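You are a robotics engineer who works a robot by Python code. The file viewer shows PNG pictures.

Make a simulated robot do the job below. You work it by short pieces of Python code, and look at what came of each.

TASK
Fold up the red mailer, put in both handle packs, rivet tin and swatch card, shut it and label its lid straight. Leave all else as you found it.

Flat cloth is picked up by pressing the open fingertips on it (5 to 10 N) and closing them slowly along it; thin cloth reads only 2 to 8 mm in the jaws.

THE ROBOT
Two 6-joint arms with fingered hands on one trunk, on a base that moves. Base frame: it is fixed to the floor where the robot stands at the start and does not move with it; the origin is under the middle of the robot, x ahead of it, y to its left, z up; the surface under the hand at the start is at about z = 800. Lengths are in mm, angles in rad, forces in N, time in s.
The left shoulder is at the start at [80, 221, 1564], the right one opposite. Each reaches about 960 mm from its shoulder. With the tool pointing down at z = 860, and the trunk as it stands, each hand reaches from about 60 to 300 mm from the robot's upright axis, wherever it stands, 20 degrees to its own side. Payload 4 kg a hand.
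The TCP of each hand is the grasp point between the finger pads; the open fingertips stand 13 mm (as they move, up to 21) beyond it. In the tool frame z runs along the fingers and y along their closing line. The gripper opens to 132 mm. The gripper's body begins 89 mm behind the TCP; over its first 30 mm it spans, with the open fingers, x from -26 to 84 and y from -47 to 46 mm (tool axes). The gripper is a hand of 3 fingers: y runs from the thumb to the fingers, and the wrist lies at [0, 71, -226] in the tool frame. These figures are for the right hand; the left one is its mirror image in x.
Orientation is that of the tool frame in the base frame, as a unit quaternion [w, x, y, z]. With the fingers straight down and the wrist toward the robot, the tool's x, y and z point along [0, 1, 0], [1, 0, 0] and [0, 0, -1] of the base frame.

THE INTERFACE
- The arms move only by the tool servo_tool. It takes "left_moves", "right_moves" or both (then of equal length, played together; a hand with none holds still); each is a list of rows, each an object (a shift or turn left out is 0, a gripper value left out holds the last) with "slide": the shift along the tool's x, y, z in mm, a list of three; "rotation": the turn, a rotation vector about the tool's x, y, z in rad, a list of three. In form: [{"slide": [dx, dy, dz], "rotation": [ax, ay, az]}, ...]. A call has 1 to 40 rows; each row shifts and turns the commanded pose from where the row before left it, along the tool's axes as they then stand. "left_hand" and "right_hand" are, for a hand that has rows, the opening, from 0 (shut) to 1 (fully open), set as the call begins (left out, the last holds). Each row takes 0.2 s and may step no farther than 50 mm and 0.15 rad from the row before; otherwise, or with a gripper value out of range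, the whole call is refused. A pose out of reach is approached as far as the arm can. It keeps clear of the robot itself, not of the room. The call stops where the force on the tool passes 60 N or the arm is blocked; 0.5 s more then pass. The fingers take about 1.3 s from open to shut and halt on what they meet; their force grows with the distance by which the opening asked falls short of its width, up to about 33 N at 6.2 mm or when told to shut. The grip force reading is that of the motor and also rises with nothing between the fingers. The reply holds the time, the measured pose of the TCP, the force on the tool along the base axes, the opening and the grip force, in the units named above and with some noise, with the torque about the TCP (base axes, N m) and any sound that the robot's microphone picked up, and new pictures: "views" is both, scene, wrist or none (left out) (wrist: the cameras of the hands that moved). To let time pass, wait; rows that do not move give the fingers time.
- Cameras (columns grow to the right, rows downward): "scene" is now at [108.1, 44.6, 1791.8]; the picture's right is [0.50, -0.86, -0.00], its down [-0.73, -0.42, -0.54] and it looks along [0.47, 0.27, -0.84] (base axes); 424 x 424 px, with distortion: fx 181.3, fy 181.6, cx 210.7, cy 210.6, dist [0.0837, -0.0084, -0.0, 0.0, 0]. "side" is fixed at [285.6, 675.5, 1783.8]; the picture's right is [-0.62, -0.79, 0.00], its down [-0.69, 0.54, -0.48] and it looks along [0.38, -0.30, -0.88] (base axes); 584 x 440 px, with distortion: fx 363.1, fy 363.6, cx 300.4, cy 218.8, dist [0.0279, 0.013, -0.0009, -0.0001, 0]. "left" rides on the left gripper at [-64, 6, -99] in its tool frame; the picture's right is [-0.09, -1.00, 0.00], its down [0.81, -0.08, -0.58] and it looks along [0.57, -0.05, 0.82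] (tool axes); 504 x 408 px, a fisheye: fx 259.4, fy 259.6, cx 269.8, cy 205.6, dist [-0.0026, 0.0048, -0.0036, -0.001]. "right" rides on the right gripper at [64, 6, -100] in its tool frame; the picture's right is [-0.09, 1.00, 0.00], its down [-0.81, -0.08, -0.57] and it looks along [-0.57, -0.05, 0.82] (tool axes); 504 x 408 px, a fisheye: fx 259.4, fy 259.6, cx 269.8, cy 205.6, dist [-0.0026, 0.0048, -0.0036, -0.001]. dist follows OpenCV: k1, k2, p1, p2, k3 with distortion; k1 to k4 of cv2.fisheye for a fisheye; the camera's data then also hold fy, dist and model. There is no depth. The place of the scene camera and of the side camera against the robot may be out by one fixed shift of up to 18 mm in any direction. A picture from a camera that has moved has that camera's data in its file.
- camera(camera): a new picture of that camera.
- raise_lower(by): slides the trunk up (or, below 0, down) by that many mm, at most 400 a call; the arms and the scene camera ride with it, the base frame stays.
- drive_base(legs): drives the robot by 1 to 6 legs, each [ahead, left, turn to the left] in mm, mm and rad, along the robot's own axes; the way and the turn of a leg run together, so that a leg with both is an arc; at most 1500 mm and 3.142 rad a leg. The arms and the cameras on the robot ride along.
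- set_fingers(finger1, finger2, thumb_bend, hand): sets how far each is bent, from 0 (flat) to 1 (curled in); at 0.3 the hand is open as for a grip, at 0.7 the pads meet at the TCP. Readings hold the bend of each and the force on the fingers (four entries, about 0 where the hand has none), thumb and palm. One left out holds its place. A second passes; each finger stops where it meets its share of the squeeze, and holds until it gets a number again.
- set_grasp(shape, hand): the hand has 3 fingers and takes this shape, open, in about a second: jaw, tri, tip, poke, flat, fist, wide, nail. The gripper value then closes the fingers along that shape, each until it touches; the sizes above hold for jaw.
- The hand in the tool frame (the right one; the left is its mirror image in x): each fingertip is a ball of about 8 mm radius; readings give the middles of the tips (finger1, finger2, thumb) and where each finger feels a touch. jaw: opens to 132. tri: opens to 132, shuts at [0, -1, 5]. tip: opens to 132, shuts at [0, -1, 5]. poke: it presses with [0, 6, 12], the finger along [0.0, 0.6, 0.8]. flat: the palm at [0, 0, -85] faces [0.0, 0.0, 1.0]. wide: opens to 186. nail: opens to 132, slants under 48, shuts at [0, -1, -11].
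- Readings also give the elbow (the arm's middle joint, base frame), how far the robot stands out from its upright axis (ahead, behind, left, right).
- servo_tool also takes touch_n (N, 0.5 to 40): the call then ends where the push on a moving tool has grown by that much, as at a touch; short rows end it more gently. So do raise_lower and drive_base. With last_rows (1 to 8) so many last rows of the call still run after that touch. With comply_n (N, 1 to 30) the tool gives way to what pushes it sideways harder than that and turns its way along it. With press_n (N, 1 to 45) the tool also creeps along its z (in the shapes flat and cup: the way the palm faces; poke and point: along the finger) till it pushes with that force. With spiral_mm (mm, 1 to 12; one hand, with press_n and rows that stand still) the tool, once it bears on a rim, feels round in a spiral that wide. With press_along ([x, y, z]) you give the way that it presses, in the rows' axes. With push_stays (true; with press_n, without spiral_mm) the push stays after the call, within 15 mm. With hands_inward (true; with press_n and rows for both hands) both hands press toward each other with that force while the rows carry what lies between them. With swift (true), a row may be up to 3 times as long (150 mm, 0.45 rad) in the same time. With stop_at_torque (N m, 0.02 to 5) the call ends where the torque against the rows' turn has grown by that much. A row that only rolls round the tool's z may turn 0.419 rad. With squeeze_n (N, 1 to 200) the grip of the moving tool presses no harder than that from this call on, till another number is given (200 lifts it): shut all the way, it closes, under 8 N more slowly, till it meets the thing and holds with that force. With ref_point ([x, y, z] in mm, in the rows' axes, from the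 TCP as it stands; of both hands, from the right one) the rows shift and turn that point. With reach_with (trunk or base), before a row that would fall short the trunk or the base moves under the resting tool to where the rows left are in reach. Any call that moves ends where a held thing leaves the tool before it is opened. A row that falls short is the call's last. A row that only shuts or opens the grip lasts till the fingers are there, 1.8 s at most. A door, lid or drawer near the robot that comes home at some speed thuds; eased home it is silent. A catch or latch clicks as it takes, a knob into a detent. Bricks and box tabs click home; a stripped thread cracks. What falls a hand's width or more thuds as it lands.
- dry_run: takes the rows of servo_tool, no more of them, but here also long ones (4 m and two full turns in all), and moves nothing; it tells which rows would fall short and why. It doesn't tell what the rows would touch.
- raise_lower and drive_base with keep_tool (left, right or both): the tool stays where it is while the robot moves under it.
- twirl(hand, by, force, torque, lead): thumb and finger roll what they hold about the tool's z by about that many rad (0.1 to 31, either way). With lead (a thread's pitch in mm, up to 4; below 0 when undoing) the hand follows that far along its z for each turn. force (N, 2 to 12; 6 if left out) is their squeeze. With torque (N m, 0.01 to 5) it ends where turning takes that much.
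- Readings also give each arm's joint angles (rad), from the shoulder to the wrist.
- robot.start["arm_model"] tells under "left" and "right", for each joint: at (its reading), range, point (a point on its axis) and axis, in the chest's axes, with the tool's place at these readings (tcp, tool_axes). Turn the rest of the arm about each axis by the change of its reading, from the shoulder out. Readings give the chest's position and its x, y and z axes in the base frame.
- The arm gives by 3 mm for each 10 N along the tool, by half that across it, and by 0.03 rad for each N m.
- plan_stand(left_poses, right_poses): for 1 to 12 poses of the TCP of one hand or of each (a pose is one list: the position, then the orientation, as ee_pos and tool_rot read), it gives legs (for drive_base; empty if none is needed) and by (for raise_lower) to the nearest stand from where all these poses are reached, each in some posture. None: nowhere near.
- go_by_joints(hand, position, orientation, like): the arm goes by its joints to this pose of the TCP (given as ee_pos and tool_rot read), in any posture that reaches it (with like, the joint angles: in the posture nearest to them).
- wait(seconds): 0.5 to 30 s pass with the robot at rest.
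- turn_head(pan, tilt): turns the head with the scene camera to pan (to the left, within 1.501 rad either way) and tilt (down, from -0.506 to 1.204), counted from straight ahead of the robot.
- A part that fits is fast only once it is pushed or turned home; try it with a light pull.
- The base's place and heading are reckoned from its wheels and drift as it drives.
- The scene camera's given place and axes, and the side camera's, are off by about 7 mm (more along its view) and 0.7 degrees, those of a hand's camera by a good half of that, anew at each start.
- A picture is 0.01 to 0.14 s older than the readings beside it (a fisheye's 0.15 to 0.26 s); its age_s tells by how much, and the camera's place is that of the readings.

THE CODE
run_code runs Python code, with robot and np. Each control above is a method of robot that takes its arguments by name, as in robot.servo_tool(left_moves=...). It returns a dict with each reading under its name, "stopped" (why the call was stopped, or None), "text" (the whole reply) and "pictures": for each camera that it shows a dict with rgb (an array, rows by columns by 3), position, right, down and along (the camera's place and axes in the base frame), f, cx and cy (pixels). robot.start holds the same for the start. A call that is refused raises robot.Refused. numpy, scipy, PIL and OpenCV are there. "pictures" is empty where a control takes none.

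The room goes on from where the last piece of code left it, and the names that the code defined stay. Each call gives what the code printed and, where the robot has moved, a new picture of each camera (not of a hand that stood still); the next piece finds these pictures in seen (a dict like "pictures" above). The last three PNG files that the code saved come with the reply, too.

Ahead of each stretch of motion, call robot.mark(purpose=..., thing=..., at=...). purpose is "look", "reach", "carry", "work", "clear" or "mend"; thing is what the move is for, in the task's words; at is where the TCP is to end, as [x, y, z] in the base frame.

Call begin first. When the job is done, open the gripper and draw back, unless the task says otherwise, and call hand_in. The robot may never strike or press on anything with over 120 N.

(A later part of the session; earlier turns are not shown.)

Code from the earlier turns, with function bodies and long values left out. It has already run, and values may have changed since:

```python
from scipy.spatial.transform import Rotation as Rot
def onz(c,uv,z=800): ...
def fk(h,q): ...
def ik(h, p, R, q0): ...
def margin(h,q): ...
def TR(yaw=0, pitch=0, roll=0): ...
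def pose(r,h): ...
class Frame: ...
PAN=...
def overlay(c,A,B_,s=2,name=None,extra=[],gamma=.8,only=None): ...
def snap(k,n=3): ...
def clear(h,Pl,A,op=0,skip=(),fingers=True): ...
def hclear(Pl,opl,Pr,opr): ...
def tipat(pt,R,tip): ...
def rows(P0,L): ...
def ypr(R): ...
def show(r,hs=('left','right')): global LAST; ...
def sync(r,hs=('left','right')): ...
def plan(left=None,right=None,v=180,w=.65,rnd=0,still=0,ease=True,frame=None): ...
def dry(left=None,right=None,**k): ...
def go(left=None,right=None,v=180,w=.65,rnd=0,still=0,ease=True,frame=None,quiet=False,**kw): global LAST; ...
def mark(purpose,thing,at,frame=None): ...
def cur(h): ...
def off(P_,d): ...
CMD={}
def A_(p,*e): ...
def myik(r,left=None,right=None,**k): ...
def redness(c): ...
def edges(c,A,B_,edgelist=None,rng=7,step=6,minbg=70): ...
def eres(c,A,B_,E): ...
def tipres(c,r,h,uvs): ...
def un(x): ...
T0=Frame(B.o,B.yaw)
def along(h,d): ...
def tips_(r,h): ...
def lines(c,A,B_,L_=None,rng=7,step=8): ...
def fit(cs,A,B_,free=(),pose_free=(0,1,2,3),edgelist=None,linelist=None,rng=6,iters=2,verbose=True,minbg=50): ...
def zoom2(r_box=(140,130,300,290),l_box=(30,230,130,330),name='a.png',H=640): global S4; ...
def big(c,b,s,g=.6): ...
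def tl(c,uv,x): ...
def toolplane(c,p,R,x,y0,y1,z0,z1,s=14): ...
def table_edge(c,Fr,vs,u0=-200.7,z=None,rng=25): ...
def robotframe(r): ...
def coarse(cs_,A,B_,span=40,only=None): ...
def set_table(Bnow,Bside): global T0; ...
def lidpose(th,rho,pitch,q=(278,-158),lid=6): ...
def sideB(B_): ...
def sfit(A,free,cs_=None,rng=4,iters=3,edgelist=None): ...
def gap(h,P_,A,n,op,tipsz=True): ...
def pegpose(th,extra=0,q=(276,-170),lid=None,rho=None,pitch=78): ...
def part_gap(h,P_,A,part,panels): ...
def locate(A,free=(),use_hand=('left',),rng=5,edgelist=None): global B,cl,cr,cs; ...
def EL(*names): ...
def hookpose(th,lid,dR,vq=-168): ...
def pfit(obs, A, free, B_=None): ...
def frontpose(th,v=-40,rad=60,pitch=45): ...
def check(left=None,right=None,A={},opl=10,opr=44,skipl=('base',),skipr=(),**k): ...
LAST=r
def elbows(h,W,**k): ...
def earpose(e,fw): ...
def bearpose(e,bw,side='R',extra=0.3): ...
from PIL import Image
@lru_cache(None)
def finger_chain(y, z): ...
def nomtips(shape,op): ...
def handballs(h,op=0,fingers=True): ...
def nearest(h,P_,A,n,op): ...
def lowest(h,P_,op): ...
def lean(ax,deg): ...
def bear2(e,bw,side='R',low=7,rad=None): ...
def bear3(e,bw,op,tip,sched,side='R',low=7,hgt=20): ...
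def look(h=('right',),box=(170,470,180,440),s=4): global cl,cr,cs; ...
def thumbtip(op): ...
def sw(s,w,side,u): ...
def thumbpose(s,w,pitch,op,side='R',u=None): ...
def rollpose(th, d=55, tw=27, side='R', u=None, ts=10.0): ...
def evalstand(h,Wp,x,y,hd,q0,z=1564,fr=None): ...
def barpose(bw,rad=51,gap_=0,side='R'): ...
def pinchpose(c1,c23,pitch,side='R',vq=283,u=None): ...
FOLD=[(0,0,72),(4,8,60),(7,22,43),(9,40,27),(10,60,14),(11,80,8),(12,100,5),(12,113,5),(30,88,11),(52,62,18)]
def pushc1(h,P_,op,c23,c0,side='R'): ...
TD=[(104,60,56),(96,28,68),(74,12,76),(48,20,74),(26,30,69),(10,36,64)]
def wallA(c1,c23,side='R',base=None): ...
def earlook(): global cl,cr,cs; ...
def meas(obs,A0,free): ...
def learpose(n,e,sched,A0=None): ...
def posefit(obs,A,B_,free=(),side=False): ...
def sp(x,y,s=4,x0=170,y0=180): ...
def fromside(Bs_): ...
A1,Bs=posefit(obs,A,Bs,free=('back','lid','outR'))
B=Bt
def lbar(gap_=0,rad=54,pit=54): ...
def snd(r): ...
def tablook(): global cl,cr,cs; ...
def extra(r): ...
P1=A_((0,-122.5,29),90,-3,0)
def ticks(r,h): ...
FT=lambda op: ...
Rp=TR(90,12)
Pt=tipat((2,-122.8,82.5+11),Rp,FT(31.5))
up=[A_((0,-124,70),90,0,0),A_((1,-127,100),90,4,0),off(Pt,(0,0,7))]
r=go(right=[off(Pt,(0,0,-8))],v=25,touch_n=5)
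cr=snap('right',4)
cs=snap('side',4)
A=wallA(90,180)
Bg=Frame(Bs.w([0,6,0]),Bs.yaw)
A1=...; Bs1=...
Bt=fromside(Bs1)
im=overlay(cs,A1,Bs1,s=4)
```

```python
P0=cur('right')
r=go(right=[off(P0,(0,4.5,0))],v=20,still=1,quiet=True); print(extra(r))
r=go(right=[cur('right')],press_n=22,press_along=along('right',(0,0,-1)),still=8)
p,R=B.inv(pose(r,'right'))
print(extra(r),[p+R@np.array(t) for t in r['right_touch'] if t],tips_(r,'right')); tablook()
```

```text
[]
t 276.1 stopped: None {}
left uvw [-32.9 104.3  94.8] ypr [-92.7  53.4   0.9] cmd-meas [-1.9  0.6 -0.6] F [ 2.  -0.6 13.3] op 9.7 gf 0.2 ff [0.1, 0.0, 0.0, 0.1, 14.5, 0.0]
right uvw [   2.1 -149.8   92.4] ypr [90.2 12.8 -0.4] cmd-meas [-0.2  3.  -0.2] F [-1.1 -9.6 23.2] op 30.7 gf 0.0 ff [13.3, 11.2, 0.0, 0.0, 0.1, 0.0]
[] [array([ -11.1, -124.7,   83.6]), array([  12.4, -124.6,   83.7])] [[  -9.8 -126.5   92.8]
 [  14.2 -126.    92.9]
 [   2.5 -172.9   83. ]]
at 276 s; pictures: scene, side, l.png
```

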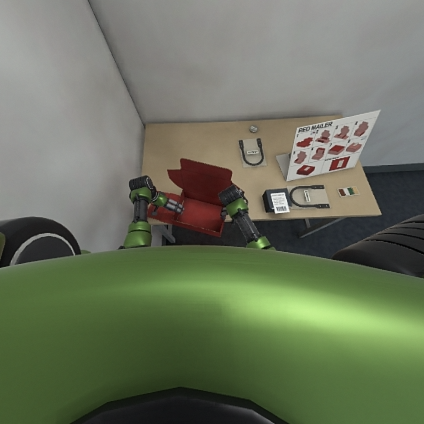

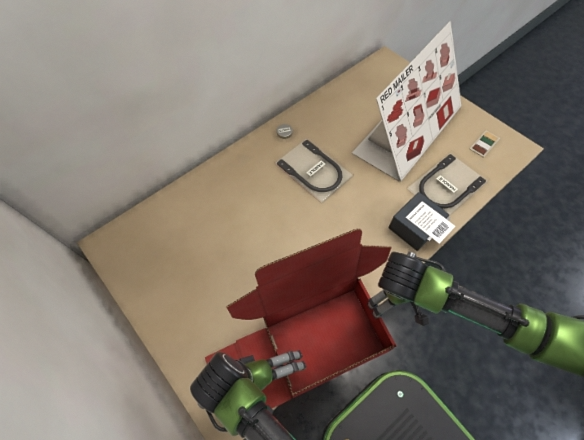

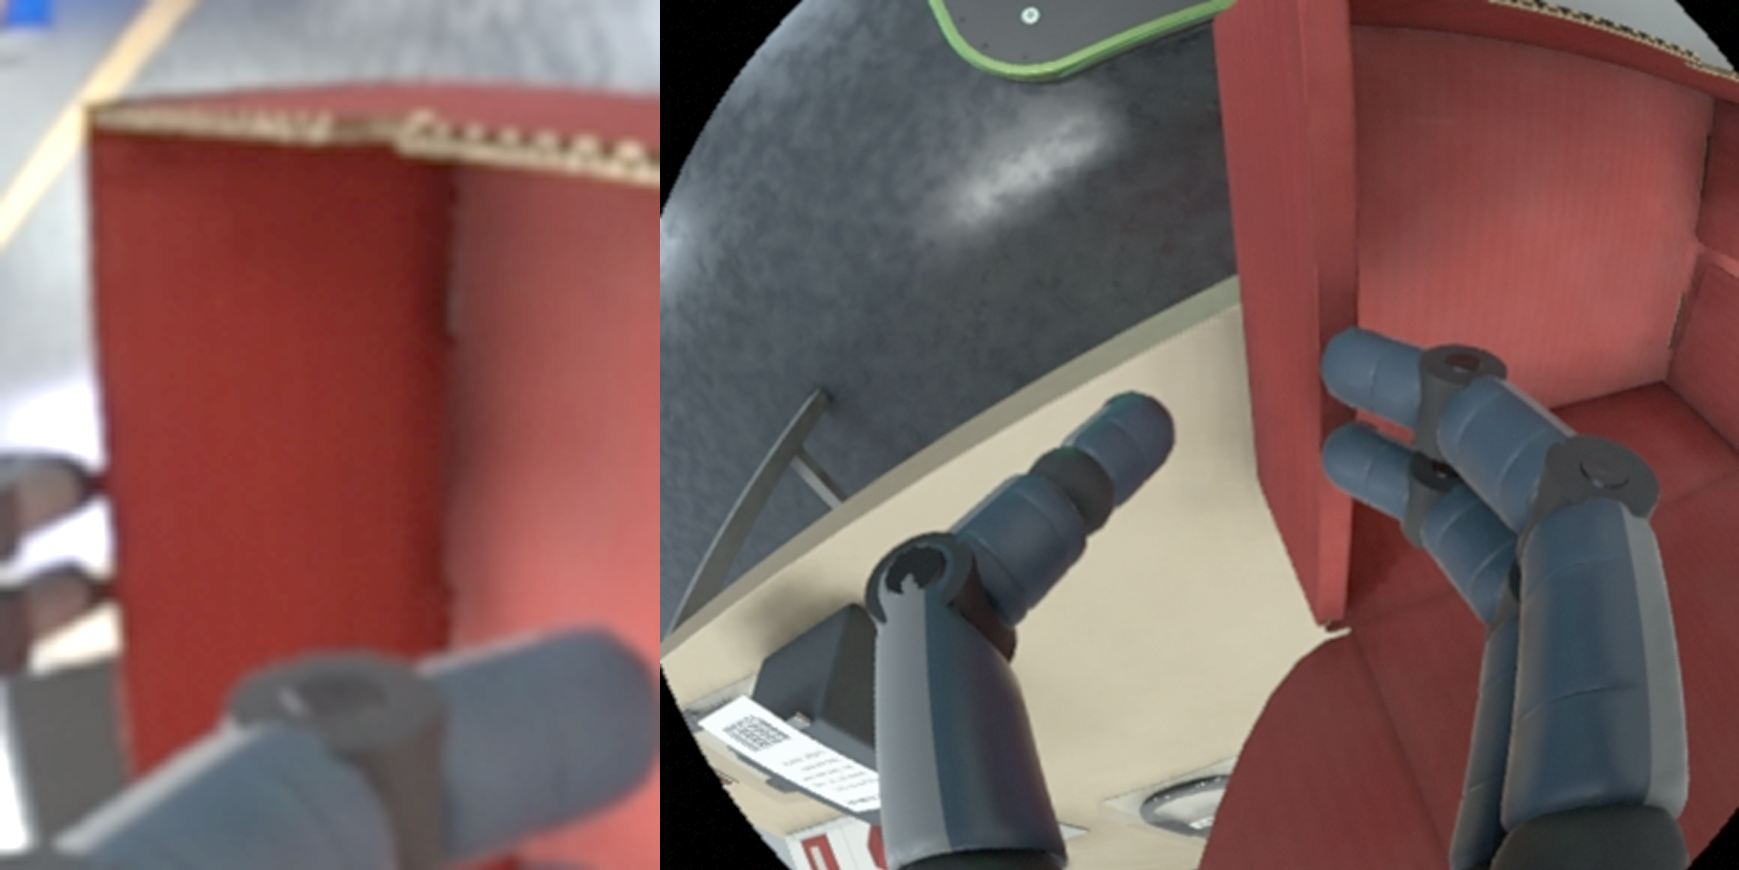

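```python
B=Bt; Bs=Bs1; A=dict(A,back=86,lid=0,front=88)
for h,dz in (('left',-3.5),('right',-5.5)):
    Pm=pose(LAST,h); CMD[h]=(Pm[0]+np.array([0,0,dz]),Pm[1])
def tframe(u,v,yaw): return Frame(np.r_[T0.w([u,v,0])[:2],B.o[2]],T0.yaw+yaw)
BL=tframe(-125,-150,28)
grip=A_((0,-127.5,58),90,8,0)
Rg=[off(cur('right'),(0,0,13)),A_((0,-129,102),90,9,0),grip]
def dragpath(B0,B1,P_,n=6):
    out=[]
    for t in np.linspace(0,1,n)[1:]:
        p0=B0.w(P_[0]);p1=B1.w(P_[0]); yaw=B0.yaw+(B1.yaw-B0.yaw)*t
        Rz=Rot.from_euler('z',yaw,degrees=True).as_matrix(); out.append(B.inv((p0+(p1-p0)*t,Rz@P_[1])))
    return out
Dg=dragpath(B,BL,grip)
U0=0
FOLDL=[(0,0,66),(4,8,57),(7,22,42),(9,40,27),(10,60,14),(11,80,8),(12,100,5),(12,115,5),(24,92,7),(40,68,11),(56,50,15)]
WfL=[pinchpose(*f,side='L')[0] for f in FOLDL]; preL=off(WfL[0],(0,36,12))
WdL=[thumbpose(s,w,p,132,'L') for s,w,p in [(102,112,26),(102,88,43),(104,60,56),(96,28,68),(74,12,76),(48,20,74),(26,30,69),(10,36,64)]]
WeL=[rollpose(th,side='L')[0] for th in (140,185,220,250,268)]
holdR=A_((25,-50,22),90,30,0)
rb=LAST['robot x, y, heading']; print(rb)
qL=LAST['left_joint angles']; qR=LAST['right_joint angles']
print(evalstand('left',[preL]+WfL+WdL+WeL,rb[0]-3,rb[1]-1,0,qL,fr=BL),evalstand('right',[grip,holdR],rb[0]-3,rb[1]-1,0,qR,fr=BL))
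print([round(T0.l(BL.w(p[0]+p[1]@np.array([0,71,-226])))[1]) for p in [preL]+WfL[:2]+WdL[2:6]])
myik(LAST,right=Rg+Dg,v=150)
print(min(hclear(p,30,holdR,10)[0] for p in WfL+WeL))
```

```text
[-36.3, 454.3, -0.001]
((-0.05, 5), -1) ((0.74, 3), 221)
[292, 260, 235, 153, 190, 196, 167]
right 0.17/5 0.12/5 0.19/5 0.27/5 0.35/5 0.44/5 0.53/5 0.63/5 0.73/5 0.83/5 0.88/5 [-0.06, 0.22, 0.0, 1.12, -0.55, -1.13, -1.87]
37
at 276 s; pictures: none, as the robot has not moved
```

```python
import inspect, time
names=['go','dry','myik','evalstand','check','clear','hclear','nearest','lowest','handballs','mark','wallA','pinchpose','thumbpose','rollpose','pushc1','dragpath','look','tframe','sideB','fromside','A_','TR','lean','tipat','off','rotabout','cur','sync','elbows','extra','show']
look()
def pp(P_):
    p,R=P_
    z=R[:,2]; y=R[:,1]
    return (p.round(1).tolist(), 'y',y.round(2).tolist(),'z',z.round(2).tolist())
print('B',B.o,B.yaw,'T0',T0.o,T0.yaw,'Bs',Bs.o,Bs.yaw, 'BL',BL.o,BL.yaw)
print(A)
for n in ['Rg','Dg','preL','WfL','WdL','WeL']:
    print(n)
    v=globals()[n]
    if isinstance(v,tuple): v=[v]
    for P_ in v: print('   ',pp(P_))
print('grip',pp(grip),'holdR',pp(holdR))
print(pp(cur('left')),pp(cur('right')))
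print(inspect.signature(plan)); print({k:v for k,v in LAST.items() if k not in('text','pictures')})
print(PAN.keys())
```

```text
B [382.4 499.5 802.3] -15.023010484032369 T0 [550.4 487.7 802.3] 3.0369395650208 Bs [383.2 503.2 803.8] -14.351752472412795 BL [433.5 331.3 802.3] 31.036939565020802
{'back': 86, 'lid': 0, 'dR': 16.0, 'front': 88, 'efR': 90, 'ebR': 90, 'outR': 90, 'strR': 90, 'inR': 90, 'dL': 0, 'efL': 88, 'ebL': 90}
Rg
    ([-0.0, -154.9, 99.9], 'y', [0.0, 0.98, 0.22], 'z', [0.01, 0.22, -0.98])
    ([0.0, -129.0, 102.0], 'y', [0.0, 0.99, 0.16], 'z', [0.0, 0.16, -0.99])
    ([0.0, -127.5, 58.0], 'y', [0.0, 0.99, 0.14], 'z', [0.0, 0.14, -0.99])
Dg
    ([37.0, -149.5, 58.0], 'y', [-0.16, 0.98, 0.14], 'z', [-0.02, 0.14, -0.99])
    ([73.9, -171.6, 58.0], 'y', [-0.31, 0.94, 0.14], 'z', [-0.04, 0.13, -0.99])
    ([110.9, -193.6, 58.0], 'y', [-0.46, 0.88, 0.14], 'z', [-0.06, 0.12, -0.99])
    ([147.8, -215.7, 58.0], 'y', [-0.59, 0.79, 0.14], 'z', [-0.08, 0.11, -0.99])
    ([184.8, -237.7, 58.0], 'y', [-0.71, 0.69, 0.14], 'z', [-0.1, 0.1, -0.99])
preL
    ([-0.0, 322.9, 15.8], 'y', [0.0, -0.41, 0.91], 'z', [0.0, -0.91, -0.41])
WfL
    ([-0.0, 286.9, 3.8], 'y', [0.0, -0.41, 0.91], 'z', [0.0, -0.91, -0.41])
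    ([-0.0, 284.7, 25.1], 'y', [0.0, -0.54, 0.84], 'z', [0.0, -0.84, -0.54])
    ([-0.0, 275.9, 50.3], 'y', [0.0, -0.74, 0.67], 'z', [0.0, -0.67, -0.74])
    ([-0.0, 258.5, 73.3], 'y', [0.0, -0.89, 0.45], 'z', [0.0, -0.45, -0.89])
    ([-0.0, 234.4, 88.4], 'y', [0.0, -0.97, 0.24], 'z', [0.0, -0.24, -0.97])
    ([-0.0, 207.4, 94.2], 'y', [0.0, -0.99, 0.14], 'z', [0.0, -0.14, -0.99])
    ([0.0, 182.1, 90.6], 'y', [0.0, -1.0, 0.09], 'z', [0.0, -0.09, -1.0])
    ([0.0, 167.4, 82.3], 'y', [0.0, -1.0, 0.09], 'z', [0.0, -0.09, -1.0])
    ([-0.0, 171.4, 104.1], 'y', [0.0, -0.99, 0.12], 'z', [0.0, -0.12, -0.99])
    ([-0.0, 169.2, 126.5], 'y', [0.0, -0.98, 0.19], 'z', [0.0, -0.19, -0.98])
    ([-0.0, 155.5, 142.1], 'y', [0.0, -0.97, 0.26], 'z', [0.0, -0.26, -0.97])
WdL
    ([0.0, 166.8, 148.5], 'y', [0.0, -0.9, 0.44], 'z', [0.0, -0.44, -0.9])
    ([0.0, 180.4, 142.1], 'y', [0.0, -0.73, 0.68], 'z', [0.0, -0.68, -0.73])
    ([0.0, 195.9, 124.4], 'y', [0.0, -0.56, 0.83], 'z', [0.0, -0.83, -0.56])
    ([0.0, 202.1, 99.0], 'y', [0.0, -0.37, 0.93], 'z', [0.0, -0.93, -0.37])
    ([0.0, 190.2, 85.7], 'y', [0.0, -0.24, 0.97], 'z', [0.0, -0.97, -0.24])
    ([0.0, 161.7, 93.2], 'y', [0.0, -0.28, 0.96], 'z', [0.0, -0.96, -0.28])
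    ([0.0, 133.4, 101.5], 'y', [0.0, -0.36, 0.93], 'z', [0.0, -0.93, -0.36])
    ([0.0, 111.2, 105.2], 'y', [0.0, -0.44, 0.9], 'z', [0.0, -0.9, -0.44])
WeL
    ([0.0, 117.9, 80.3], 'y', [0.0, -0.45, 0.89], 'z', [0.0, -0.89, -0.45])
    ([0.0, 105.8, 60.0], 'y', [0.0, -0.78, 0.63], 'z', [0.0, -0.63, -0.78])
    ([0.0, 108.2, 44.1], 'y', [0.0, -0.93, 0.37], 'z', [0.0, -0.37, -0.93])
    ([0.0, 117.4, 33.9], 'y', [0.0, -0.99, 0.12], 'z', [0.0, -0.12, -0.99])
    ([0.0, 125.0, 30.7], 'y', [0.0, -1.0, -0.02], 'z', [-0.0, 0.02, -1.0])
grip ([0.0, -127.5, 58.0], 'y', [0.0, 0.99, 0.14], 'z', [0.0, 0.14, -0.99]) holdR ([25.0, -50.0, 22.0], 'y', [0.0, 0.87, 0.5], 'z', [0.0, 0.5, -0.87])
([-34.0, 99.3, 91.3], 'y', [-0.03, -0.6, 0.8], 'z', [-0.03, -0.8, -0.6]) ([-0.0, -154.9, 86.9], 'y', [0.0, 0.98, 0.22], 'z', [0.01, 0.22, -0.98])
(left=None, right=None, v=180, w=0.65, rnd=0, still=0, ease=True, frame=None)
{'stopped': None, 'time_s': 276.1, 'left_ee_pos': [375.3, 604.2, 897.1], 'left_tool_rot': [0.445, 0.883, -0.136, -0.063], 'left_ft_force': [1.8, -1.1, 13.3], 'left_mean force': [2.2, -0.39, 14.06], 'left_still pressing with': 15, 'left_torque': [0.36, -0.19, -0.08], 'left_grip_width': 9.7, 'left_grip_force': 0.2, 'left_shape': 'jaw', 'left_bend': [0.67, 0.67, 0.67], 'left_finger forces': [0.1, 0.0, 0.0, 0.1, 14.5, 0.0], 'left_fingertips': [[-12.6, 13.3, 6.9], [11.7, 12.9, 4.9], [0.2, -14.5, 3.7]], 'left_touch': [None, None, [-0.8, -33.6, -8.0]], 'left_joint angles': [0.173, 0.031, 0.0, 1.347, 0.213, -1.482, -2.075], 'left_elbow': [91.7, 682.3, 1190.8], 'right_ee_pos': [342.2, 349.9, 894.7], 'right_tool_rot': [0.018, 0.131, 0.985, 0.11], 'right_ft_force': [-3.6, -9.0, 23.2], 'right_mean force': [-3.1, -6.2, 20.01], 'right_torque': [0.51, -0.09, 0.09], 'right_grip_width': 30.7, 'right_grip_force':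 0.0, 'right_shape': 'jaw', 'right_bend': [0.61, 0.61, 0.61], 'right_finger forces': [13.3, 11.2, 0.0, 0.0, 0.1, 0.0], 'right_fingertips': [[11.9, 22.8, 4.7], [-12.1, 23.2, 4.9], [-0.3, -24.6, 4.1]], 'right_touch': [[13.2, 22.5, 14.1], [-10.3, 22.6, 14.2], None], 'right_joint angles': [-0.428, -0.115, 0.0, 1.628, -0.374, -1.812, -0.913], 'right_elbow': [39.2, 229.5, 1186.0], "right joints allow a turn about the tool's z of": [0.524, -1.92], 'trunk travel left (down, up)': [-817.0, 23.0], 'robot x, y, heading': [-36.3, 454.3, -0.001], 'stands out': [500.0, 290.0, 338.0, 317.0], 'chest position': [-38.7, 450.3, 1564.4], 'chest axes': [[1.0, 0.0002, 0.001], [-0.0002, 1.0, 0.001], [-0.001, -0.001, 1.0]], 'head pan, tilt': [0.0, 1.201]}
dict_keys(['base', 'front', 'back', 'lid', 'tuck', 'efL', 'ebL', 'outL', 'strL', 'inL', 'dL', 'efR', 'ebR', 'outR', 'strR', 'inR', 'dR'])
at 276 s; pictures: s.png, h.png
```

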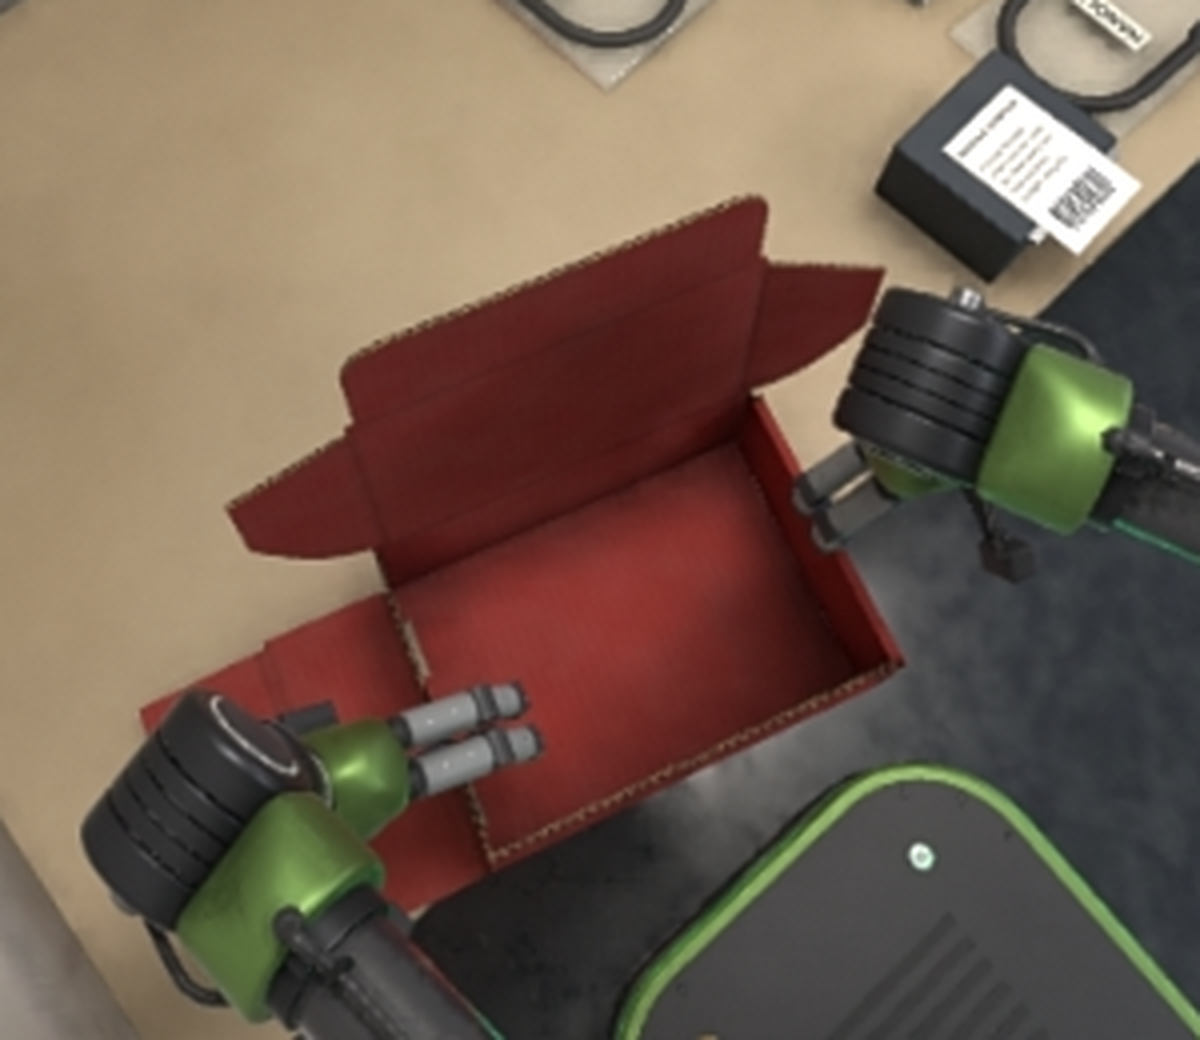

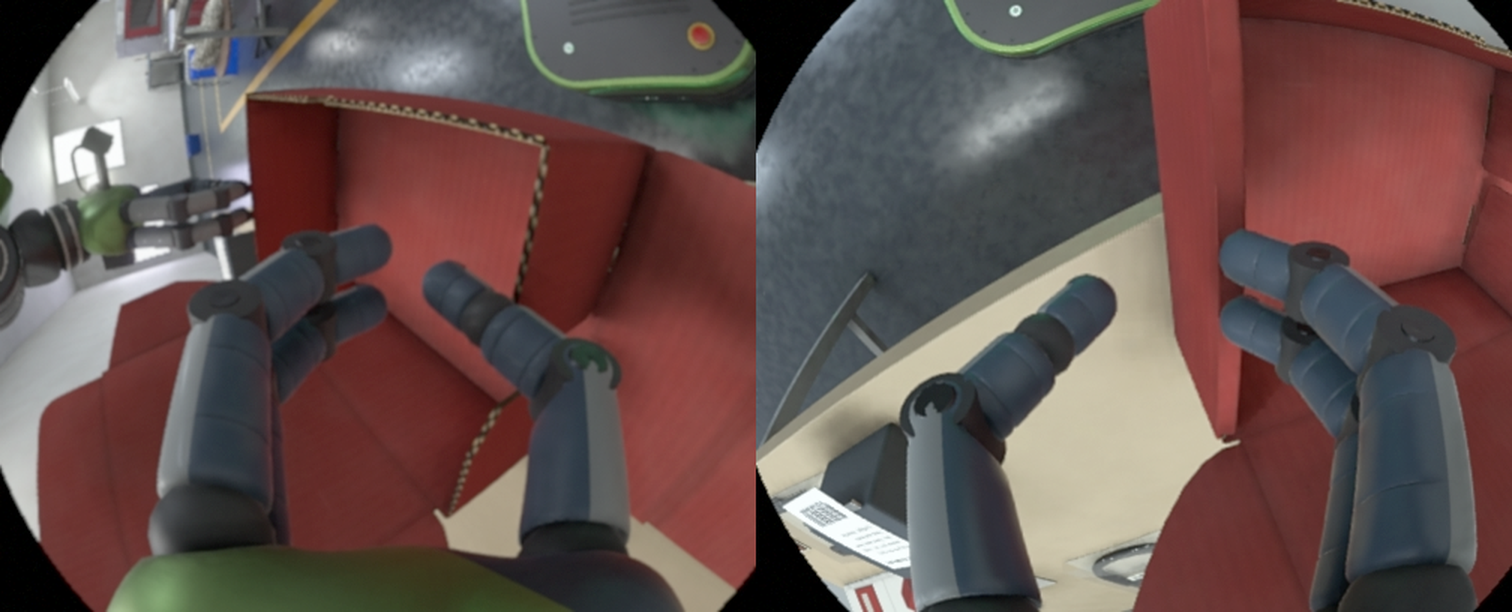

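```python
import dis
for k in ['r','r1','r2','r3','r5','r7','ra']:
    v=globals()[k]; print(k,v.get('time_s'),extra(v))
dis.dis(go)
```

```text
r 276.1 []
r1 5.6 ["left joints allow a turn about the tool's z of: [0.349, -1.745]"]
r2 17.6 []
r3 20.9 ["left joints allow a turn about the tool's z of: [0.175, -5.585]"]
r5 31.8 []
r7 45.5 ["stopped in row 5 (right hand): the force on the tool changed by as much as was asked; the commanded pose now lies on the row's line, as far along as the tool got"]
ra 56.9 []
 124            RESUME                   0

 125            LOAD_GLOBAL              1 (plan + NULL)
                LOAD_FAST_LOAD_FAST      1 (left, right)
                LOAD_FAST_LOAD_FAST     35 (v, w)
                LOAD_FAST_LOAD_FAST     69 (rnd, still)
                LOAD_FAST_LOAD_FAST    103 (ease, frame)
                CALL                     8
                STORE_FAST              10 (S)
                LOAD_GLOBAL              3 (len + NULL)
                LOAD_GLOBAL              5 (list + NULL)
                LOAD_FAST               10 (S)
                LOAD_ATTR                7 (values + NULL|self)
                CALL                     0
                CALL                     1
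                LOAD_CONST               1 (0)
                BINARY_SUBSCR
                CALL                     1
                STORE_FAST              11 (N)

 126            LOAD_GLOBAL              9 (range + NULL)
                LOAD_CONST               1 (0)
                LOAD_FAST               11 (N)
                LOAD_CONST               2 (40)
                CALL                     3
                GET_ITER
        L1:     FOR_ITER               152 (to L9)
                STORE_FAST              12 (i)

 127            LOAD_GLOBAL             10 (robot)
                LOAD_ATTR               12 (servo_tool)
                PUSH_NULL
                LOAD_CONST               6 (())
                BUILD_MAP                0
                LOAD_FAST               10 (S)
                LOAD_ATTR               15 (items + NULL|self)
                CALL                     0
                GET_ITER
                LOAD_FAST_AND_CLEAR     13 (h)
                LOAD_FAST_AND_CLEAR     14 (L)
                SWAP                     3
        L2:     BUILD_MAP                0
                SWAP                     2
                GET_ITER
        L3:     FOR_ITER                33 (to L4)
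                UNPACK_SEQUENCE          2
                STORE_FAST_STORE_FAST  222 (h, L)
                LOAD_FAST               13 (h)
                LOAD_CONST               3 ('_moves')
                BINARY_OP                0 (+)
                LOAD_GLOBAL             17 (rows + NULL)
                LOAD_GLOBAL             18 (CMD)
                LOAD_FAST               13 (h)
                BINARY_SUBSCR
                LOAD_FAST_LOAD_FAST    236 (L, i)
                LOAD_FAST               12 (i)
                LOAD_CONST               2 (40)
                BINARY_OP                0 (+)
                BINARY_SLICE
                CALL                     2
                MAP_ADD                  2
                JUMP_BACKWARD           35 (to L3)
        L4:     END_FOR
                POP_TOP
        L5:     SWAP                     3
                STORE_FAST              14 (L)
                STORE_FAST              13 (h)
                DICT_MERGE               1
                LOAD_FAST                9 (kw)
                DICT_MERGE               1
                CALL_FUNCTION_EX         1
                STORE_FAST              15 (r)

 128            LOAD_FAST               10 (S)
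                LOAD_ATTR               15 (items + NULL|self)
                CALL                     0
                GET_ITER
        L6:     FOR_ITER                32 (to L7)
                UNPACK_SEQUENCE          2
                STORE_FAST_STORE_FAST  222 (h, L)
                LOAD_FAST               14 (L)
                LOAD_GLOBAL             21 (min + NULL)
                LOAD_FAST_LOAD_FAST    188 (N, i)
                LOAD_CONST               2 (40)
                BINARY_OP                0 (+)
                CALL                     2
                LOAD_CONST               4 (1)
                BINARY_OP               10 (-)
                BINARY_SUBSCR
                LOAD_GLOBAL             18 (CMD)
                LOAD_FAST               13 (h)
                STORE_SUBSCR
                JUMP_BACKWARD           34 (to L6)
        L7:     END_FOR
                POP_TOP

 129            LOAD_FAST               15 (r)
                LOAD_CONST               5 ('stopped')
                BINARY_SUBSCR
                TO_BOOL
                POP_JUMP_IF_TRUE         2 (to L8)
                JUMP_BACKWARD          152 (to L1)
        L8:     POP_TOP
                JUMP_FORWARD             2 (to L10)

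 126    L9:     END_FOR
                POP_TOP

 130   L10:     LOAD_FAST                8 (quiet)
                TO_BOOL
                POP_JUMP_IF_TRUE        11 (to L11)
                LOAD_GLOBAL             23 (show + NULL)
                LOAD_FAST_CHECK         15 (r)
                CALL                     1
                POP_TOP

 131   L11:     LOAD_FAST_CHECK         15 (r)
                LOAD_CONST               5 ('stopped')
                BINARY_SUBSCR
                TO_BOOL
                POP_JUMP_IF_FALSE       21 (to L12)
                LOAD_GLOBAL             25 (sync + NULL)
                LOAD_FAST               15 (r)
                LOAD_GLOBAL              5 (list + NULL)
                LOAD_FAST               10 (S)
                CALL                     1
                CALL                     2
                POP_TOP

 132   L12:     LOAD_FAST               15 (r)
                STORE_GLOBAL            13 (LAST)

 133            LOAD_FAST               15 (r)
                RETURN_VALUE

  --   L13:     SWAP                     2
                POP_TOP

 127            SWAP                     3
                STORE_FAST              14 (L)
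                STORE_FAST              13 (h)
                RERAISE                  0
ExceptionTable:
  L2 to L5 -> L13 [8]
at 276 s; pictures: none, as the robot has not moved
```

```python
LOG=[]
def note_(r):
    e=[l for l in extra(r) if 'joints allow' not in l and 'mean force' not in l and 'still pressing' not in l]
    LOG.append((r.get('time_s'),e))
    if e: print('  >>',e)
    return r
def go(left=None,right=None,v=180,w=0.65,rnd=0,still=0,ease=True,frame=None,quiet=False,**kw):
    global LAST
    S=plan(left,right,v,w,rnd,still,ease,frame); N=len(list(S.values())[0])
    for i in range(0,N,40):
        r=note_(robot.servo_tool(**{h+'_moves':rows(CMD[h],L[i:i+40]) for h,L in S.items()},**kw))
        for h,L in S.items(): CMD[h]=L[min(N,i+40)-1]
        if r['stopped']: break
    if not quiet: show(r)
    if r['stopped']: sync(r,list(S))
    LAST=r
    return r
print(robot.start['arm_model']['left'])
seqL=[preL]+WfL+WdL+WeL
ql=LAST['left_joint angles']; qr=LAST['right_joint angles']
def evalseq(h,Wp,x,y,hd,q0,fr,z=1564):
    Rz=Rot.from_euler('z',hd,degrees=True).as_matrix(); ch=np.array([x-2.4,y-4,z]); q=np.array(q0,float); o=[]
    for P_ in Wp:
        p,R=fr.pose(*P_); q,ok=ik(h,Rz.T@(p-ch),Rz.T@R,q); m,j=margin(h,q); e=fk(h,q)[2][3]
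        o.append((round(float(m),2) if ok else -9,j,round(max(e[0]+30,abs(e[1])-200))))
    return o
print(evalseq('left',seqL,-36.3,454.3,0,ql,BL))
for (u,v,yaw) in [(-125,-150,28),(-125,-120,28),(-125,-90,28),(-135,-150,22),(-135,-120,22),(-135,-90,22),(-145,-120,18),(-145,-60,18),(-115,-120,34)]:
    F=tframe(u,v,yaw)
    for x,y in [(-36.3,454.3),(-100,454.3),(-36.3,380),(-100,380)]:
        o=evalseq('left',seqL,x,y,0,ql,F); o2=evalseq('right',[grip,holdR],x,y,0,qr,F)
        print((u,v,yaw),(x,y),'L',min(o)[:2],min(a[2] for a in o),'R',min(o2)[:2],min(a[2] for a in o2),'wristv',round(max(T0.l(F.w(P_[0]+P_[1]@np.array([0,71,-226.])))[1] for P_ in seqL)))
```

```text
{'at': [0.49916, 0.50649, 0.0, 0.80721, -0.33371, -1.92754, -0.51662], 'range': [[-1.8675, 1.8675], [-1.15192, 2.16421], [0.0, 0.0], [0.03491, 2.56563], [-2.86234, 2.86234], [-2.00713, 2.00713], [-3.00197, 3.00197]], 'point': [[74.8, 218.6, 104.3], [75.1, 218.8, 0.7], [123.4, 245.0, -97.5], [265.0, 322.2, -308.1], [349.6, 368.3, -372.3], [547.3, 476.1, -430.7], [502.6, 476.1, -484.5]], 'axis': [[-0.0031, -0.0013, 1.0], [0.4787, -0.878, 0.0003], [0.0, 0.0, 0.0], [0.4787, -0.878, 0.0003], [-0.8499, -0.4633, 0.251], [0.3802, -0.869, -0.3168], [0.6387, -0.001, 0.7694]], 'slides': [False, False, False, False, False, False, False], 'tcp': [477.8, 476.4, -656.6], 'tool_axes': [[-0.0002, 1.0, 0.0015], [1.0, 0.0002, 0.0053], [0.0053, 0.0015, -1.0]]}
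[(0.8, 1, 27), (0.83, 1, 28), (0.76, 1, -1), (0.75, 1, 29), (0.41, 5, 44), (0.12, 5, 89), (0.0, 5, 128), (-0.02, 5, 157), (0.0, 5, 169), (-0.04, 5, 156), (-0.05, 5, 144), (-0.04, 5, 141), (0.12, 5, 99), (0.48, 5, 46), (0.76, 1, 41), (0.75, 1, 24), (0.8, 1, 21), (0.82, 1, 32), (0.86, 1, 39), (0.91, 1, 56), (0.92, 1, 61), (0.62, 5, 121), (0.37, 5, 171), (0.22, 5, 216), (0.18, 5, 245)]
(-125, -150, 28) (-36.3, 454.3) L (-0.05, 5) -1 R (0.72, 3) 224 wristv 292
(-125, -150, 28) (-100, 454.3) L (-9, 3) 53 R (-9, 3) 302 wristv 292
(-125, -150, 28) (-36.3, 380) L (-0.01, 5) 4 R (0.65, 3) 233 wristv 292
(-125, -150, 28) (-100, 380) L (0.03, 5) 56 R (-9, 3) 312 wristv 292
(-125, -120, 28) (-36.3, 454.3) L (-0.04, 5) 7 R (0.72, 3) 224 wristv 322
(-125, -120, 28) (-100, 454.3) L (0.01, 5) 51 R (-9, 3) 303 wristv 322
(-125, -120, 28) (-36.3, 380) L (0.02, 5) 4 R (0.59, 3) 237 wristv 322
(-125, -120, 28) (-100, 380) L (0.05, 5) 60 R (-9, 3) 318 wristv 322
(-125, -90, 28) (-36.3, 454.3) L (-0.02, 5) -3 R (0.69, 3) 227 wristv 352
(-125, -90, 28) (-100, 454.3) L (0.02, 5) 52 R (-9, 3) 305 wristv 352
(-125, -90, 28) (-36.3, 380) L (0.05, 5) 15 R (0.52, 3) 244 wristv 352
(-125, -90, 28) (-100, 380) L (0.07, 5) 67 R (-9, 3) 326 wristv 352
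(-135, -150, 22) (-36.3, 454.3) L (-0.02, 5) 18 R (0.81, 5) 203 wristv 314
(-135, -150, 22) (-100, 454.3) L (-9, 3) 76 R (-9, 3) 278 wristv 314
(-135, -150, 22) (-36.3, 380) L (0.03, 5) 20 R (0.73, 5) 212 wristv 314
(-135, -150, 22) (-100, 380) L (0.07, 5) 79 R (-9, 3) 286 wristv 314
(-135, -120, 22) (-36.3, 454.3) L (0.0, 5) 17 R (0.78, 5) 204 wristv 344
(-135, -120, 22) (-100, 454.3) L (0.05, 5) 74 R (-9, 3) 278 wristv 344
(-135, -120, 22) (-36.3, 380) L (0.06, 5) 28 R (0.7, 5) 217 wristv 344
(-135, -120, 22) (-100, 380) L (0.09, 5) 84 R (-9, 3) 291 wristv 344
(-135, -90, 22) (-36.3, 454.3) L (0.02, 5) 14 R (0.74, 5) 206 wristv 374
(-135, -90, 22) (-100, 454.3) L (0.06, 5) 74 R (-9, 3) 280 wristv 374
(-135, -90, 22) (-36.3, 380) L (0.09, 5) 34 R (0.67, 5) 223 wristv 374
(-135, -90, 22) (-100, 380) L (0.11, 5) 91 R (-9, 3) 297 wristv 374
(-145, -120, 18) (-36.3, 454.3) L (0.02, 5) 24 R (0.73, 5) 187 wristv 356
(-145, -120, 18) (-100, 454.3) L (0.07, 5) 86 R (0.45, 3) 258 wristv 356
(-145, -120, 18) (-36.3, 380) L (0.09, 5) 39 R (0.65, 5) 200 wristv 356
(-145, -120, 18) (-100, 380) L (0.12, 5) 97 R (-9, 3) 270 wristv 356
(-145, -60, 18) (-36.3, 454.3) L (0.07, 5) 33 R (0.66, 5) 193 wristv 416
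(-145, -60, 18) (-100, 454.3) L (0.1, 5) 91 R (0.34, 3) 263 wristv 416
(-145, -60, 18) (-36.3, 380) L (0.16, 5) 51 R (0.59, 5) 214 wristv 416
(-145, -60, 18) (-100, 380) L (0.17, 5) 108 R (-9, 3) 283 wristv 416
(-115, -120, 34) (-36.3, 454.3) L (-0.07, 5) -16 R (0.56, 3) 245 wristv 295
(-115, -120, 34) (-100, 454.3) L (-9, 3) 28 R (-9, 3) 331 wristv 295
(-115, -120, 34) (-36.3, 380) L (-0.02, 5) -10 R (0.34, 3) 259 wristv 295
(-115, -120, 34) (-100, 380) L (0.0, 5) 37 R (-9, 3) 350 wristv 295
at 276 s; pictures: none, as the robot has not moved
```

```python
print(FOLD); print(TD)
def rolled(P_,deg,piv=(0,-.5,4.5)):
    p,R=P_; piv=np.array(piv); R2=R@Rot.from_euler('y',deg,degrees=True).as_matrix()
    return (p+R@piv-R2@piv,R2)
for rl in (-10,10):
    s=[rolled(P_,rl) for P_ in seqL]
    print(rl,evalseq('left',s,-36.3,454.3,0,ql,BL), s[7][1][:,2].round(2))
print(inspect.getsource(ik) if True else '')
```

```text
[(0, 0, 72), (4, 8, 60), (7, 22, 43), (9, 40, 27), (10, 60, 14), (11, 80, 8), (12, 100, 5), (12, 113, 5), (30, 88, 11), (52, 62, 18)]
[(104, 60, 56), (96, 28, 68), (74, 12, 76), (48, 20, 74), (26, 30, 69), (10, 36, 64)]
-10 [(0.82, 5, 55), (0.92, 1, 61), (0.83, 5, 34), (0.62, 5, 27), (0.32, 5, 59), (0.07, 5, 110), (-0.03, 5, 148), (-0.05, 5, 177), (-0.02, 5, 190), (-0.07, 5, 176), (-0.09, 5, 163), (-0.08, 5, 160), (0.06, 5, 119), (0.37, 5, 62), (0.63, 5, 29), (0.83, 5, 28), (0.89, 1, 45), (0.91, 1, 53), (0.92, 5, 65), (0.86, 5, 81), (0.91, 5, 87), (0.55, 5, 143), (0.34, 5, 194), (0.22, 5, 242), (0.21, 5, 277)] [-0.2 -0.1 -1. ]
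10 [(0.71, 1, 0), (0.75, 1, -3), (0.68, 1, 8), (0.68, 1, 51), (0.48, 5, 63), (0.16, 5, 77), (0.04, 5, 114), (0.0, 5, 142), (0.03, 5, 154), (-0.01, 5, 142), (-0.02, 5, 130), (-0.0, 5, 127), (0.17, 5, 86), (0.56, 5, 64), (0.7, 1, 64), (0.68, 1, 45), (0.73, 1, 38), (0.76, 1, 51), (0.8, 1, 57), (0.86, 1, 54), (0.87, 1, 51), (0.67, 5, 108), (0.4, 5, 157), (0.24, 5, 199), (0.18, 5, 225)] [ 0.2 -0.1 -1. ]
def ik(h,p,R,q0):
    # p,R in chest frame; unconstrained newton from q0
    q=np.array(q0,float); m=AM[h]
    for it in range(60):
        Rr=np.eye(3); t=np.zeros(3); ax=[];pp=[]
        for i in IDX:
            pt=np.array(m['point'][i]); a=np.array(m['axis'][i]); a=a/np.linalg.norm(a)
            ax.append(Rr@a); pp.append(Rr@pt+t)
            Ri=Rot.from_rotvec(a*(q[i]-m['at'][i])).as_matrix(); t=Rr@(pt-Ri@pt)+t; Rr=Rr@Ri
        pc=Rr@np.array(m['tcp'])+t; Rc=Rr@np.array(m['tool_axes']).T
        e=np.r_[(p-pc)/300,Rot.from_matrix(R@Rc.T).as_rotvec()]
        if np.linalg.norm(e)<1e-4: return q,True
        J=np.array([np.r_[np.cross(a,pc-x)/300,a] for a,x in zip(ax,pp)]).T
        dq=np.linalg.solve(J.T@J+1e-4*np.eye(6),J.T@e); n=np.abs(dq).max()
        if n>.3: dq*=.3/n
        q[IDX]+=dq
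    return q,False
at 276 s; pictures: none, as the robot has not moved
```

```python
def dryposes(h,W,fr=None,start=None):
    L=[(fr or B).pose(*P_) for P_ in W]
    r=robot.dry_run(**{h+'_moves':rows(CMD[h],L)})
    print(r['text'])
FL=[(0,0,66),(4,8,57),(7,22,43),(9,40,29),(10,60,18),(11,80,13),(12,98,11),(12,110,11),(27,95,13),(42,77,16),(56,58,20)]
WfL=[pinchpose(a,b,c,'L',u=0)[0] for a,b,c in FL]
for P_ in WfL: print(pp(P_))
seqL=[preL]+WfL+WdL+WeL
print(evalseq('left',seqL,-36.3,454.3,0,ql,BL))
dryposes('left',seqL,BL)
```

```text
([-0.0, 286.9, 3.8], 'y', [0.0, -0.41, 0.91], 'z', [0.0, -0.91, -0.41])
([-0.0, 284.7, 25.1], 'y', [0.0, -0.54, 0.84], 'z', [0.0, -0.84, -0.54])
([-0.0, 276.0, 50.2], 'y', [0.0, -0.73, 0.68], 'z', [0.0, -0.68, -0.73])
([-0.0, 258.7, 73.2], 'y', [0.0, -0.87, 0.48], 'z', [0.0, -0.48, -0.87])
([-0.0, 234.7, 88.3], 'y', [0.0, -0.95, 0.31], 'z', [0.0, -0.31, -0.95])
([-0.0, 207.8, 94.2], 'y', [0.0, -0.97, 0.22], 'z', [0.0, -0.22, -0.97])
([-0.0, 184.7, 91.4], 'y', [0.0, -0.98, 0.19], 'z', [0.0, -0.19, -0.98])
([-0.0, 172.5, 85.5], 'y', [0.0, -0.98, 0.19], 'z', [0.0, -0.19, -0.98])
([-0.0, 163.8, 104.3], 'y', [0.0, -0.97, 0.22], 'z', [0.0, -0.22, -0.97])
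([-0.0, 154.9, 123.0], 'y', [0.0, -0.96, 0.28], 'z', [0.0, -0.28, -0.96])
([-0.0, 146.3, 138.5], 'y', [0.0, -0.94, 0.34], 'z', [0.0, -0.34, -0.94])
[(0.8, 1, 27), (0.83, 1, 28), (0.76, 1, -1), (0.75, 1, 27), (0.44, 5, 44), (0.19, 5, 76), (0.08, 5, 112), (0.05, 5, 136), (0.07, 5, 146), (0.04, 5, 143), (0.03, 5, 139), (0.05, 5, 133), (0.12, 5, 99), (0.48, 5, 46), (0.76, 1, 41), (0.75, 1, 24), (0.8, 1, 21), (0.82, 1, 32), (0.86, 1, 39), (0.91, 1, 56), (0.92, 1, 61), (0.62, 5, 121), (0.37, 5, 171), (0.22, 5, 216), (0.18, 5, 245)]
left hand would fall short: row 24, 25 (row 24: the arm would meet the other arm; short by 15.0 mm and 0.279 rad; no clear posture reaches the last pose from here; it does with the base 0.0 mm ahead and -100.0 to the left; it does with the tool turned by [-0.454, -0.279, 0.0] rad about the base axes; with reach_with the robot looks for a place from which the rows are in reach)
left fingertips at the last pose, as now bent (base frame): [[363.0, 421.0, 828.0], [384.0, 433.0, 828.0], [360.0, 450.0, 830.0]]
at 276 s; pictures: scene, side
```

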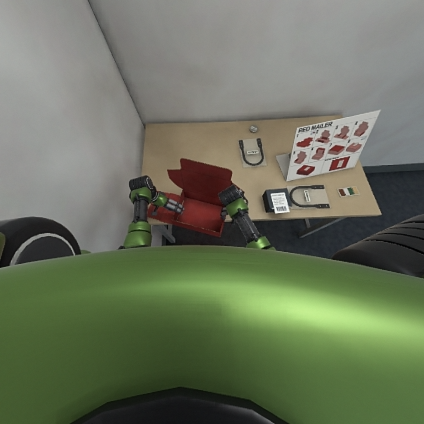

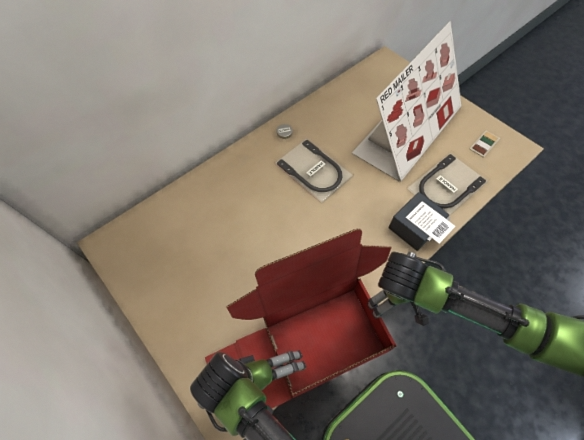

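```python
cL=cur('left')
hovL=B.inv(BL.pose(*A_((-10,335,70),-90,62,0)))
L1=[off(cL,(0,6,30)), (np.array([-75.,150,135]),TR(-80,55,0))]
print(pp(hovL))
check(L1,Rg,A,10,44,skipl=('base',),skipr=('base',),rnd=12,v=160)
S_=plan(left=L1+[hovL],rnd=12)['left']
print([round(T0.l(p+R@np.array([0,71,-226.]))[1]) for p,R in S_])
# clearance of the left hand against the moving box during the drag
S2=plan(left=[hovL],right=Dg)
Bsave=B
P0=B.pose(*L1[-1]); P1=B.pose(*hovL)
from scipy.spatial.transform import Slerp
sl=Slerp([0,1],Rot.from_matrix([P0[1],P1[1]]))
for t in np.linspace(0,1,9):
    yaw=B.yaw+(BL.yaw-B.yaw)*t; pg=B.w(grip[0])+(BL.w(grip[0])-B.w(grip[0]))*t
    F=Frame(pg-Rot.from_euler('z',yaw,degrees=True).as_matrix()@grip[0],yaw)
    Pl=F.inv((P0[0]+(P1[0]-P0[0])*t,sl(t).as_matrix()))
    com=T0.l(F.w([31,10,0]))
    print(round(t,2),clear('left',Pl,A,44),com.round())
```

```text
([-155.2, 76.0, 70.0], 'y', [0.34, -0.33, 0.88], 'z', [0.64, -0.61, -0.47])
L [(24, 'thd', 'efL'), (-3, 'wrist', 'wallL')]
R [(18, 'f1d', 'inR'), (16, 'f2d', 'inR')]
hands (175, 'f1d', 'f1p')
left 0.49/5 0.43/5 0.40/5 0.39/5 [0.4, -0.06, 0.0, 1.56, 0.23, -1.62, -2.06]
right 0.17/5 0.12/5 0.18/5 0.21/5 [-0.52, 0.01, 0.0, 1.38, -0.39, -1.8, -0.8]
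[260, 287, 322, 327, 323, 315, 306, 295, 288]
0.0 [(-3, 'wrist', 'wallL'), (36, 'thd', 'efL')] [-135.   21.    0.]
0.12 [(-20, 'wrist', 'wallL'), (43, 'thd', 'efL')] [-129.    7.    0.]
0.25 [(-39, 'wrist', 'wallL'), (57, 'thd', 'efL')] [-125.   -8.    0.]
0.38 [(-58, 'wrist', 'wallL'), (65, 'f2d', 'front')] [-121.  -24.    0.]
0.5 [(-58, 'wrist', 'wallL'), (62, 'thm', 'inL')] [-117.  -42.    0.]
0.62 [(-58, 'wrist', 'wallL'), (53, 'thm', 'inL')] [-113.  -61.    0.]
0.75 [(-58, 'wrist', 'wallL'), (45, 'thd', 'inL')] [-110.  -81.    0.]
0.88 [(-58, 'wrist', 'wallL'), (41, 'thd', 'inL')] [-106. -103.    0.]
1.0 [(-58, 'wrist', 'wallL'), (51, 'thd', 'inL')] [-102. -127.    0.]
at 276 s; pictures: none, as the robot has not moved
```

```python
L1=[off(cL,(0,3,28)), (np.array([-75.,103,135]),TR(-82,54,0))]
check(L1,Rg,A,10,44,skipl=('base',),skipr=('base',),rnd=12,v=160)
S_=plan(left=L1+[hovL],rnd=12)['left']
print([round(T0.l(p+R@np.array([0,71,-226.]))[1]) for p,R in S_])
P0=B.pose(*L1[-1]); P1=B.pose(*hovL)
sl=Slerp([0,1],Rot.from_matrix([P0[1],P1[1]]))
for t in np.linspace(0,1,9):
    yaw=B.yaw+(BL.yaw-B.yaw)*t; pg=B.w(grip[0])+(BL.w(grip[0])-B.w(grip[0]))*t
    F=Frame(pg-Rot.from_euler('z',yaw,degrees=True).as_matrix()@grip[0],yaw)
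    Pl=F.inv((P0[0]+(P1[0]-P0[0])*t,sl(t).as_matrix()))
    print(round(t,2),clear('left',Pl,A,44,skip=('wallL',)))
dry(left=L1+[hovL],right=Rg+Dg,rnd=10)
```

```text
L [(21, 'thm', 'efL'), (32, 'thm', 'efL')]
R [(18, 'f1d', 'inR'), (16, 'f2d', 'inR')]
hands (160, 'f1d', 'f1p')
left 0.50/5 0.44/5 0.42/5 0.41/5 [0.27, -0.13, 0.0, 1.63, 0.23, -1.6, -1.97]
right 0.17/5 0.12/5 0.18/5 0.21/5 [-0.52, 0.01, 0.0, 1.38, -0.39, -1.8, -0.8]
[258, 271, 282, 288, 292, 294, 293, 290, 288]
0.0 [(21, 'thd', 'efL'), (22, 'thd', 'front')]
0.12 [(13, 'thd', 'efL'), (13, 'thd', 'front')]
0.25 [(-5, 'wrist', 'wallL'), (24, 'thd', 'front')]
0.38 [(-34, 'wrist', 'wallL'), (49, 'thd', 'efL')]
0.5 [(-58, 'wrist', 'wallL'), (62, 'f2d', 'front')]
0.62 [(-58, 'wrist', 'wallL'), (54, 'thm', 'inL')]
0.75 [(-58, 'wrist', 'wallL'), (45, 'thm', 'inL')]
0.88 [(-58, 'wrist', 'wallL'), (40, 'thd', 'inL')]
1.0 [(-58, 'wrist', 'wallL'), (51, 'thd', 'inL')]
at 276 s; pictures: scene, side
```

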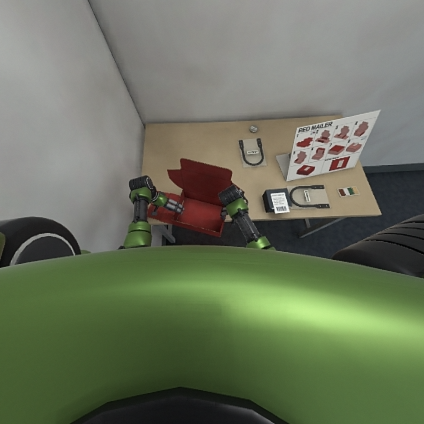

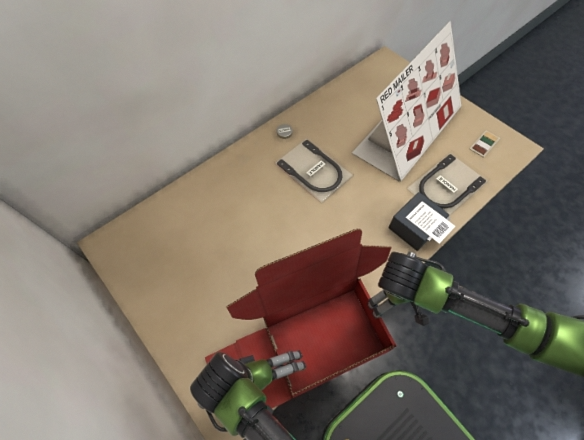

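```python
L1=[off(cL,(0,3,30)), (np.array([-120.,100,138]),TR(-78,55,0))]
S_=plan(left=L1+[hovL],rnd=12)['left']
print([round(T0.l(p+R@np.array([0,71,-226.]))[1]) for p,R in S_])
t=dry(left=L1+[hovL],right=Rg+Dg,rnd=10); print(t)
assert 'fall short' not in t or 'no row' in t.lower(), t
mark('reach','red mailer (right wall, to turn it)',grip[0])
r=go(left=L1,right=Rg,rnd=12,v=140,right_hand=42/132)
r=go(right=[grip],still=5,right_hand=0,squeeze_n=20)
print(r['right_fingertips'],r.get('right_touch'))
```

```text
[258, 271, 286, 297, 300, 300, 297, 291, 288]
left hand would fall short: row 9, 10 (row 9: the arm would meet the robot's body; short by 12.0 mm and 0.087 rad; no clear posture reaches the last pose from here; it does with the base 100.0 mm ahead and 0.0 to the left; it does with the tool turned by [0.227, 0.14, 0.0] rad about the base axes; with reach_with the robot looks for a place from which the rows are in reach)
left fingertips at the last pose, as now bent (base frame): [[246.0, 597.0, 882.0], [266.0, 610.0, 882.0], [249.0, 615.0, 859.0]]
right fingertips at the last pose, as now bent (base frame): [[477.0, 238.0, 857.0], [497.0, 251.0, 856.0], [511.0, 204.0, 851.0]]
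Traceback (most recent call last):
  File "code160", line 5, in <module>
    assert 'fall short' not in t or 'no row' in t.lower(), t
           ^^^^^^^^^^^^^^^^^^^^^^^^^^^^^^^^^^^^^^^^^^^^^^
AssertionError: left hand would fall short: row 9, 10 (row 9: the arm would meet the robot's body; short by 12.0 mm and 0.087 rad; no clear posture reaches the last pose from here; it does with the base 100.0 mm ahead and 0.0 to the left; it does with the tool turned by [0.227, 0.14, 0.0] rad about the base axes; with reach_with the robot looks for a place from which the rows are in reach)
left fingertips at the last pose, as now bent (base frame): [[246.0, 597.0, 882.0], [266.0, 610.0, 882.0], [249.0, 615.0, 859.0]]
right fingertips at the last pose, as now bent (base frame): [[477.0, 238.0, 857.0], [497.0, 251.0, 856.0], [511.0, 204.0, 851.0]]
at 276 s; pictures: scene, side
```

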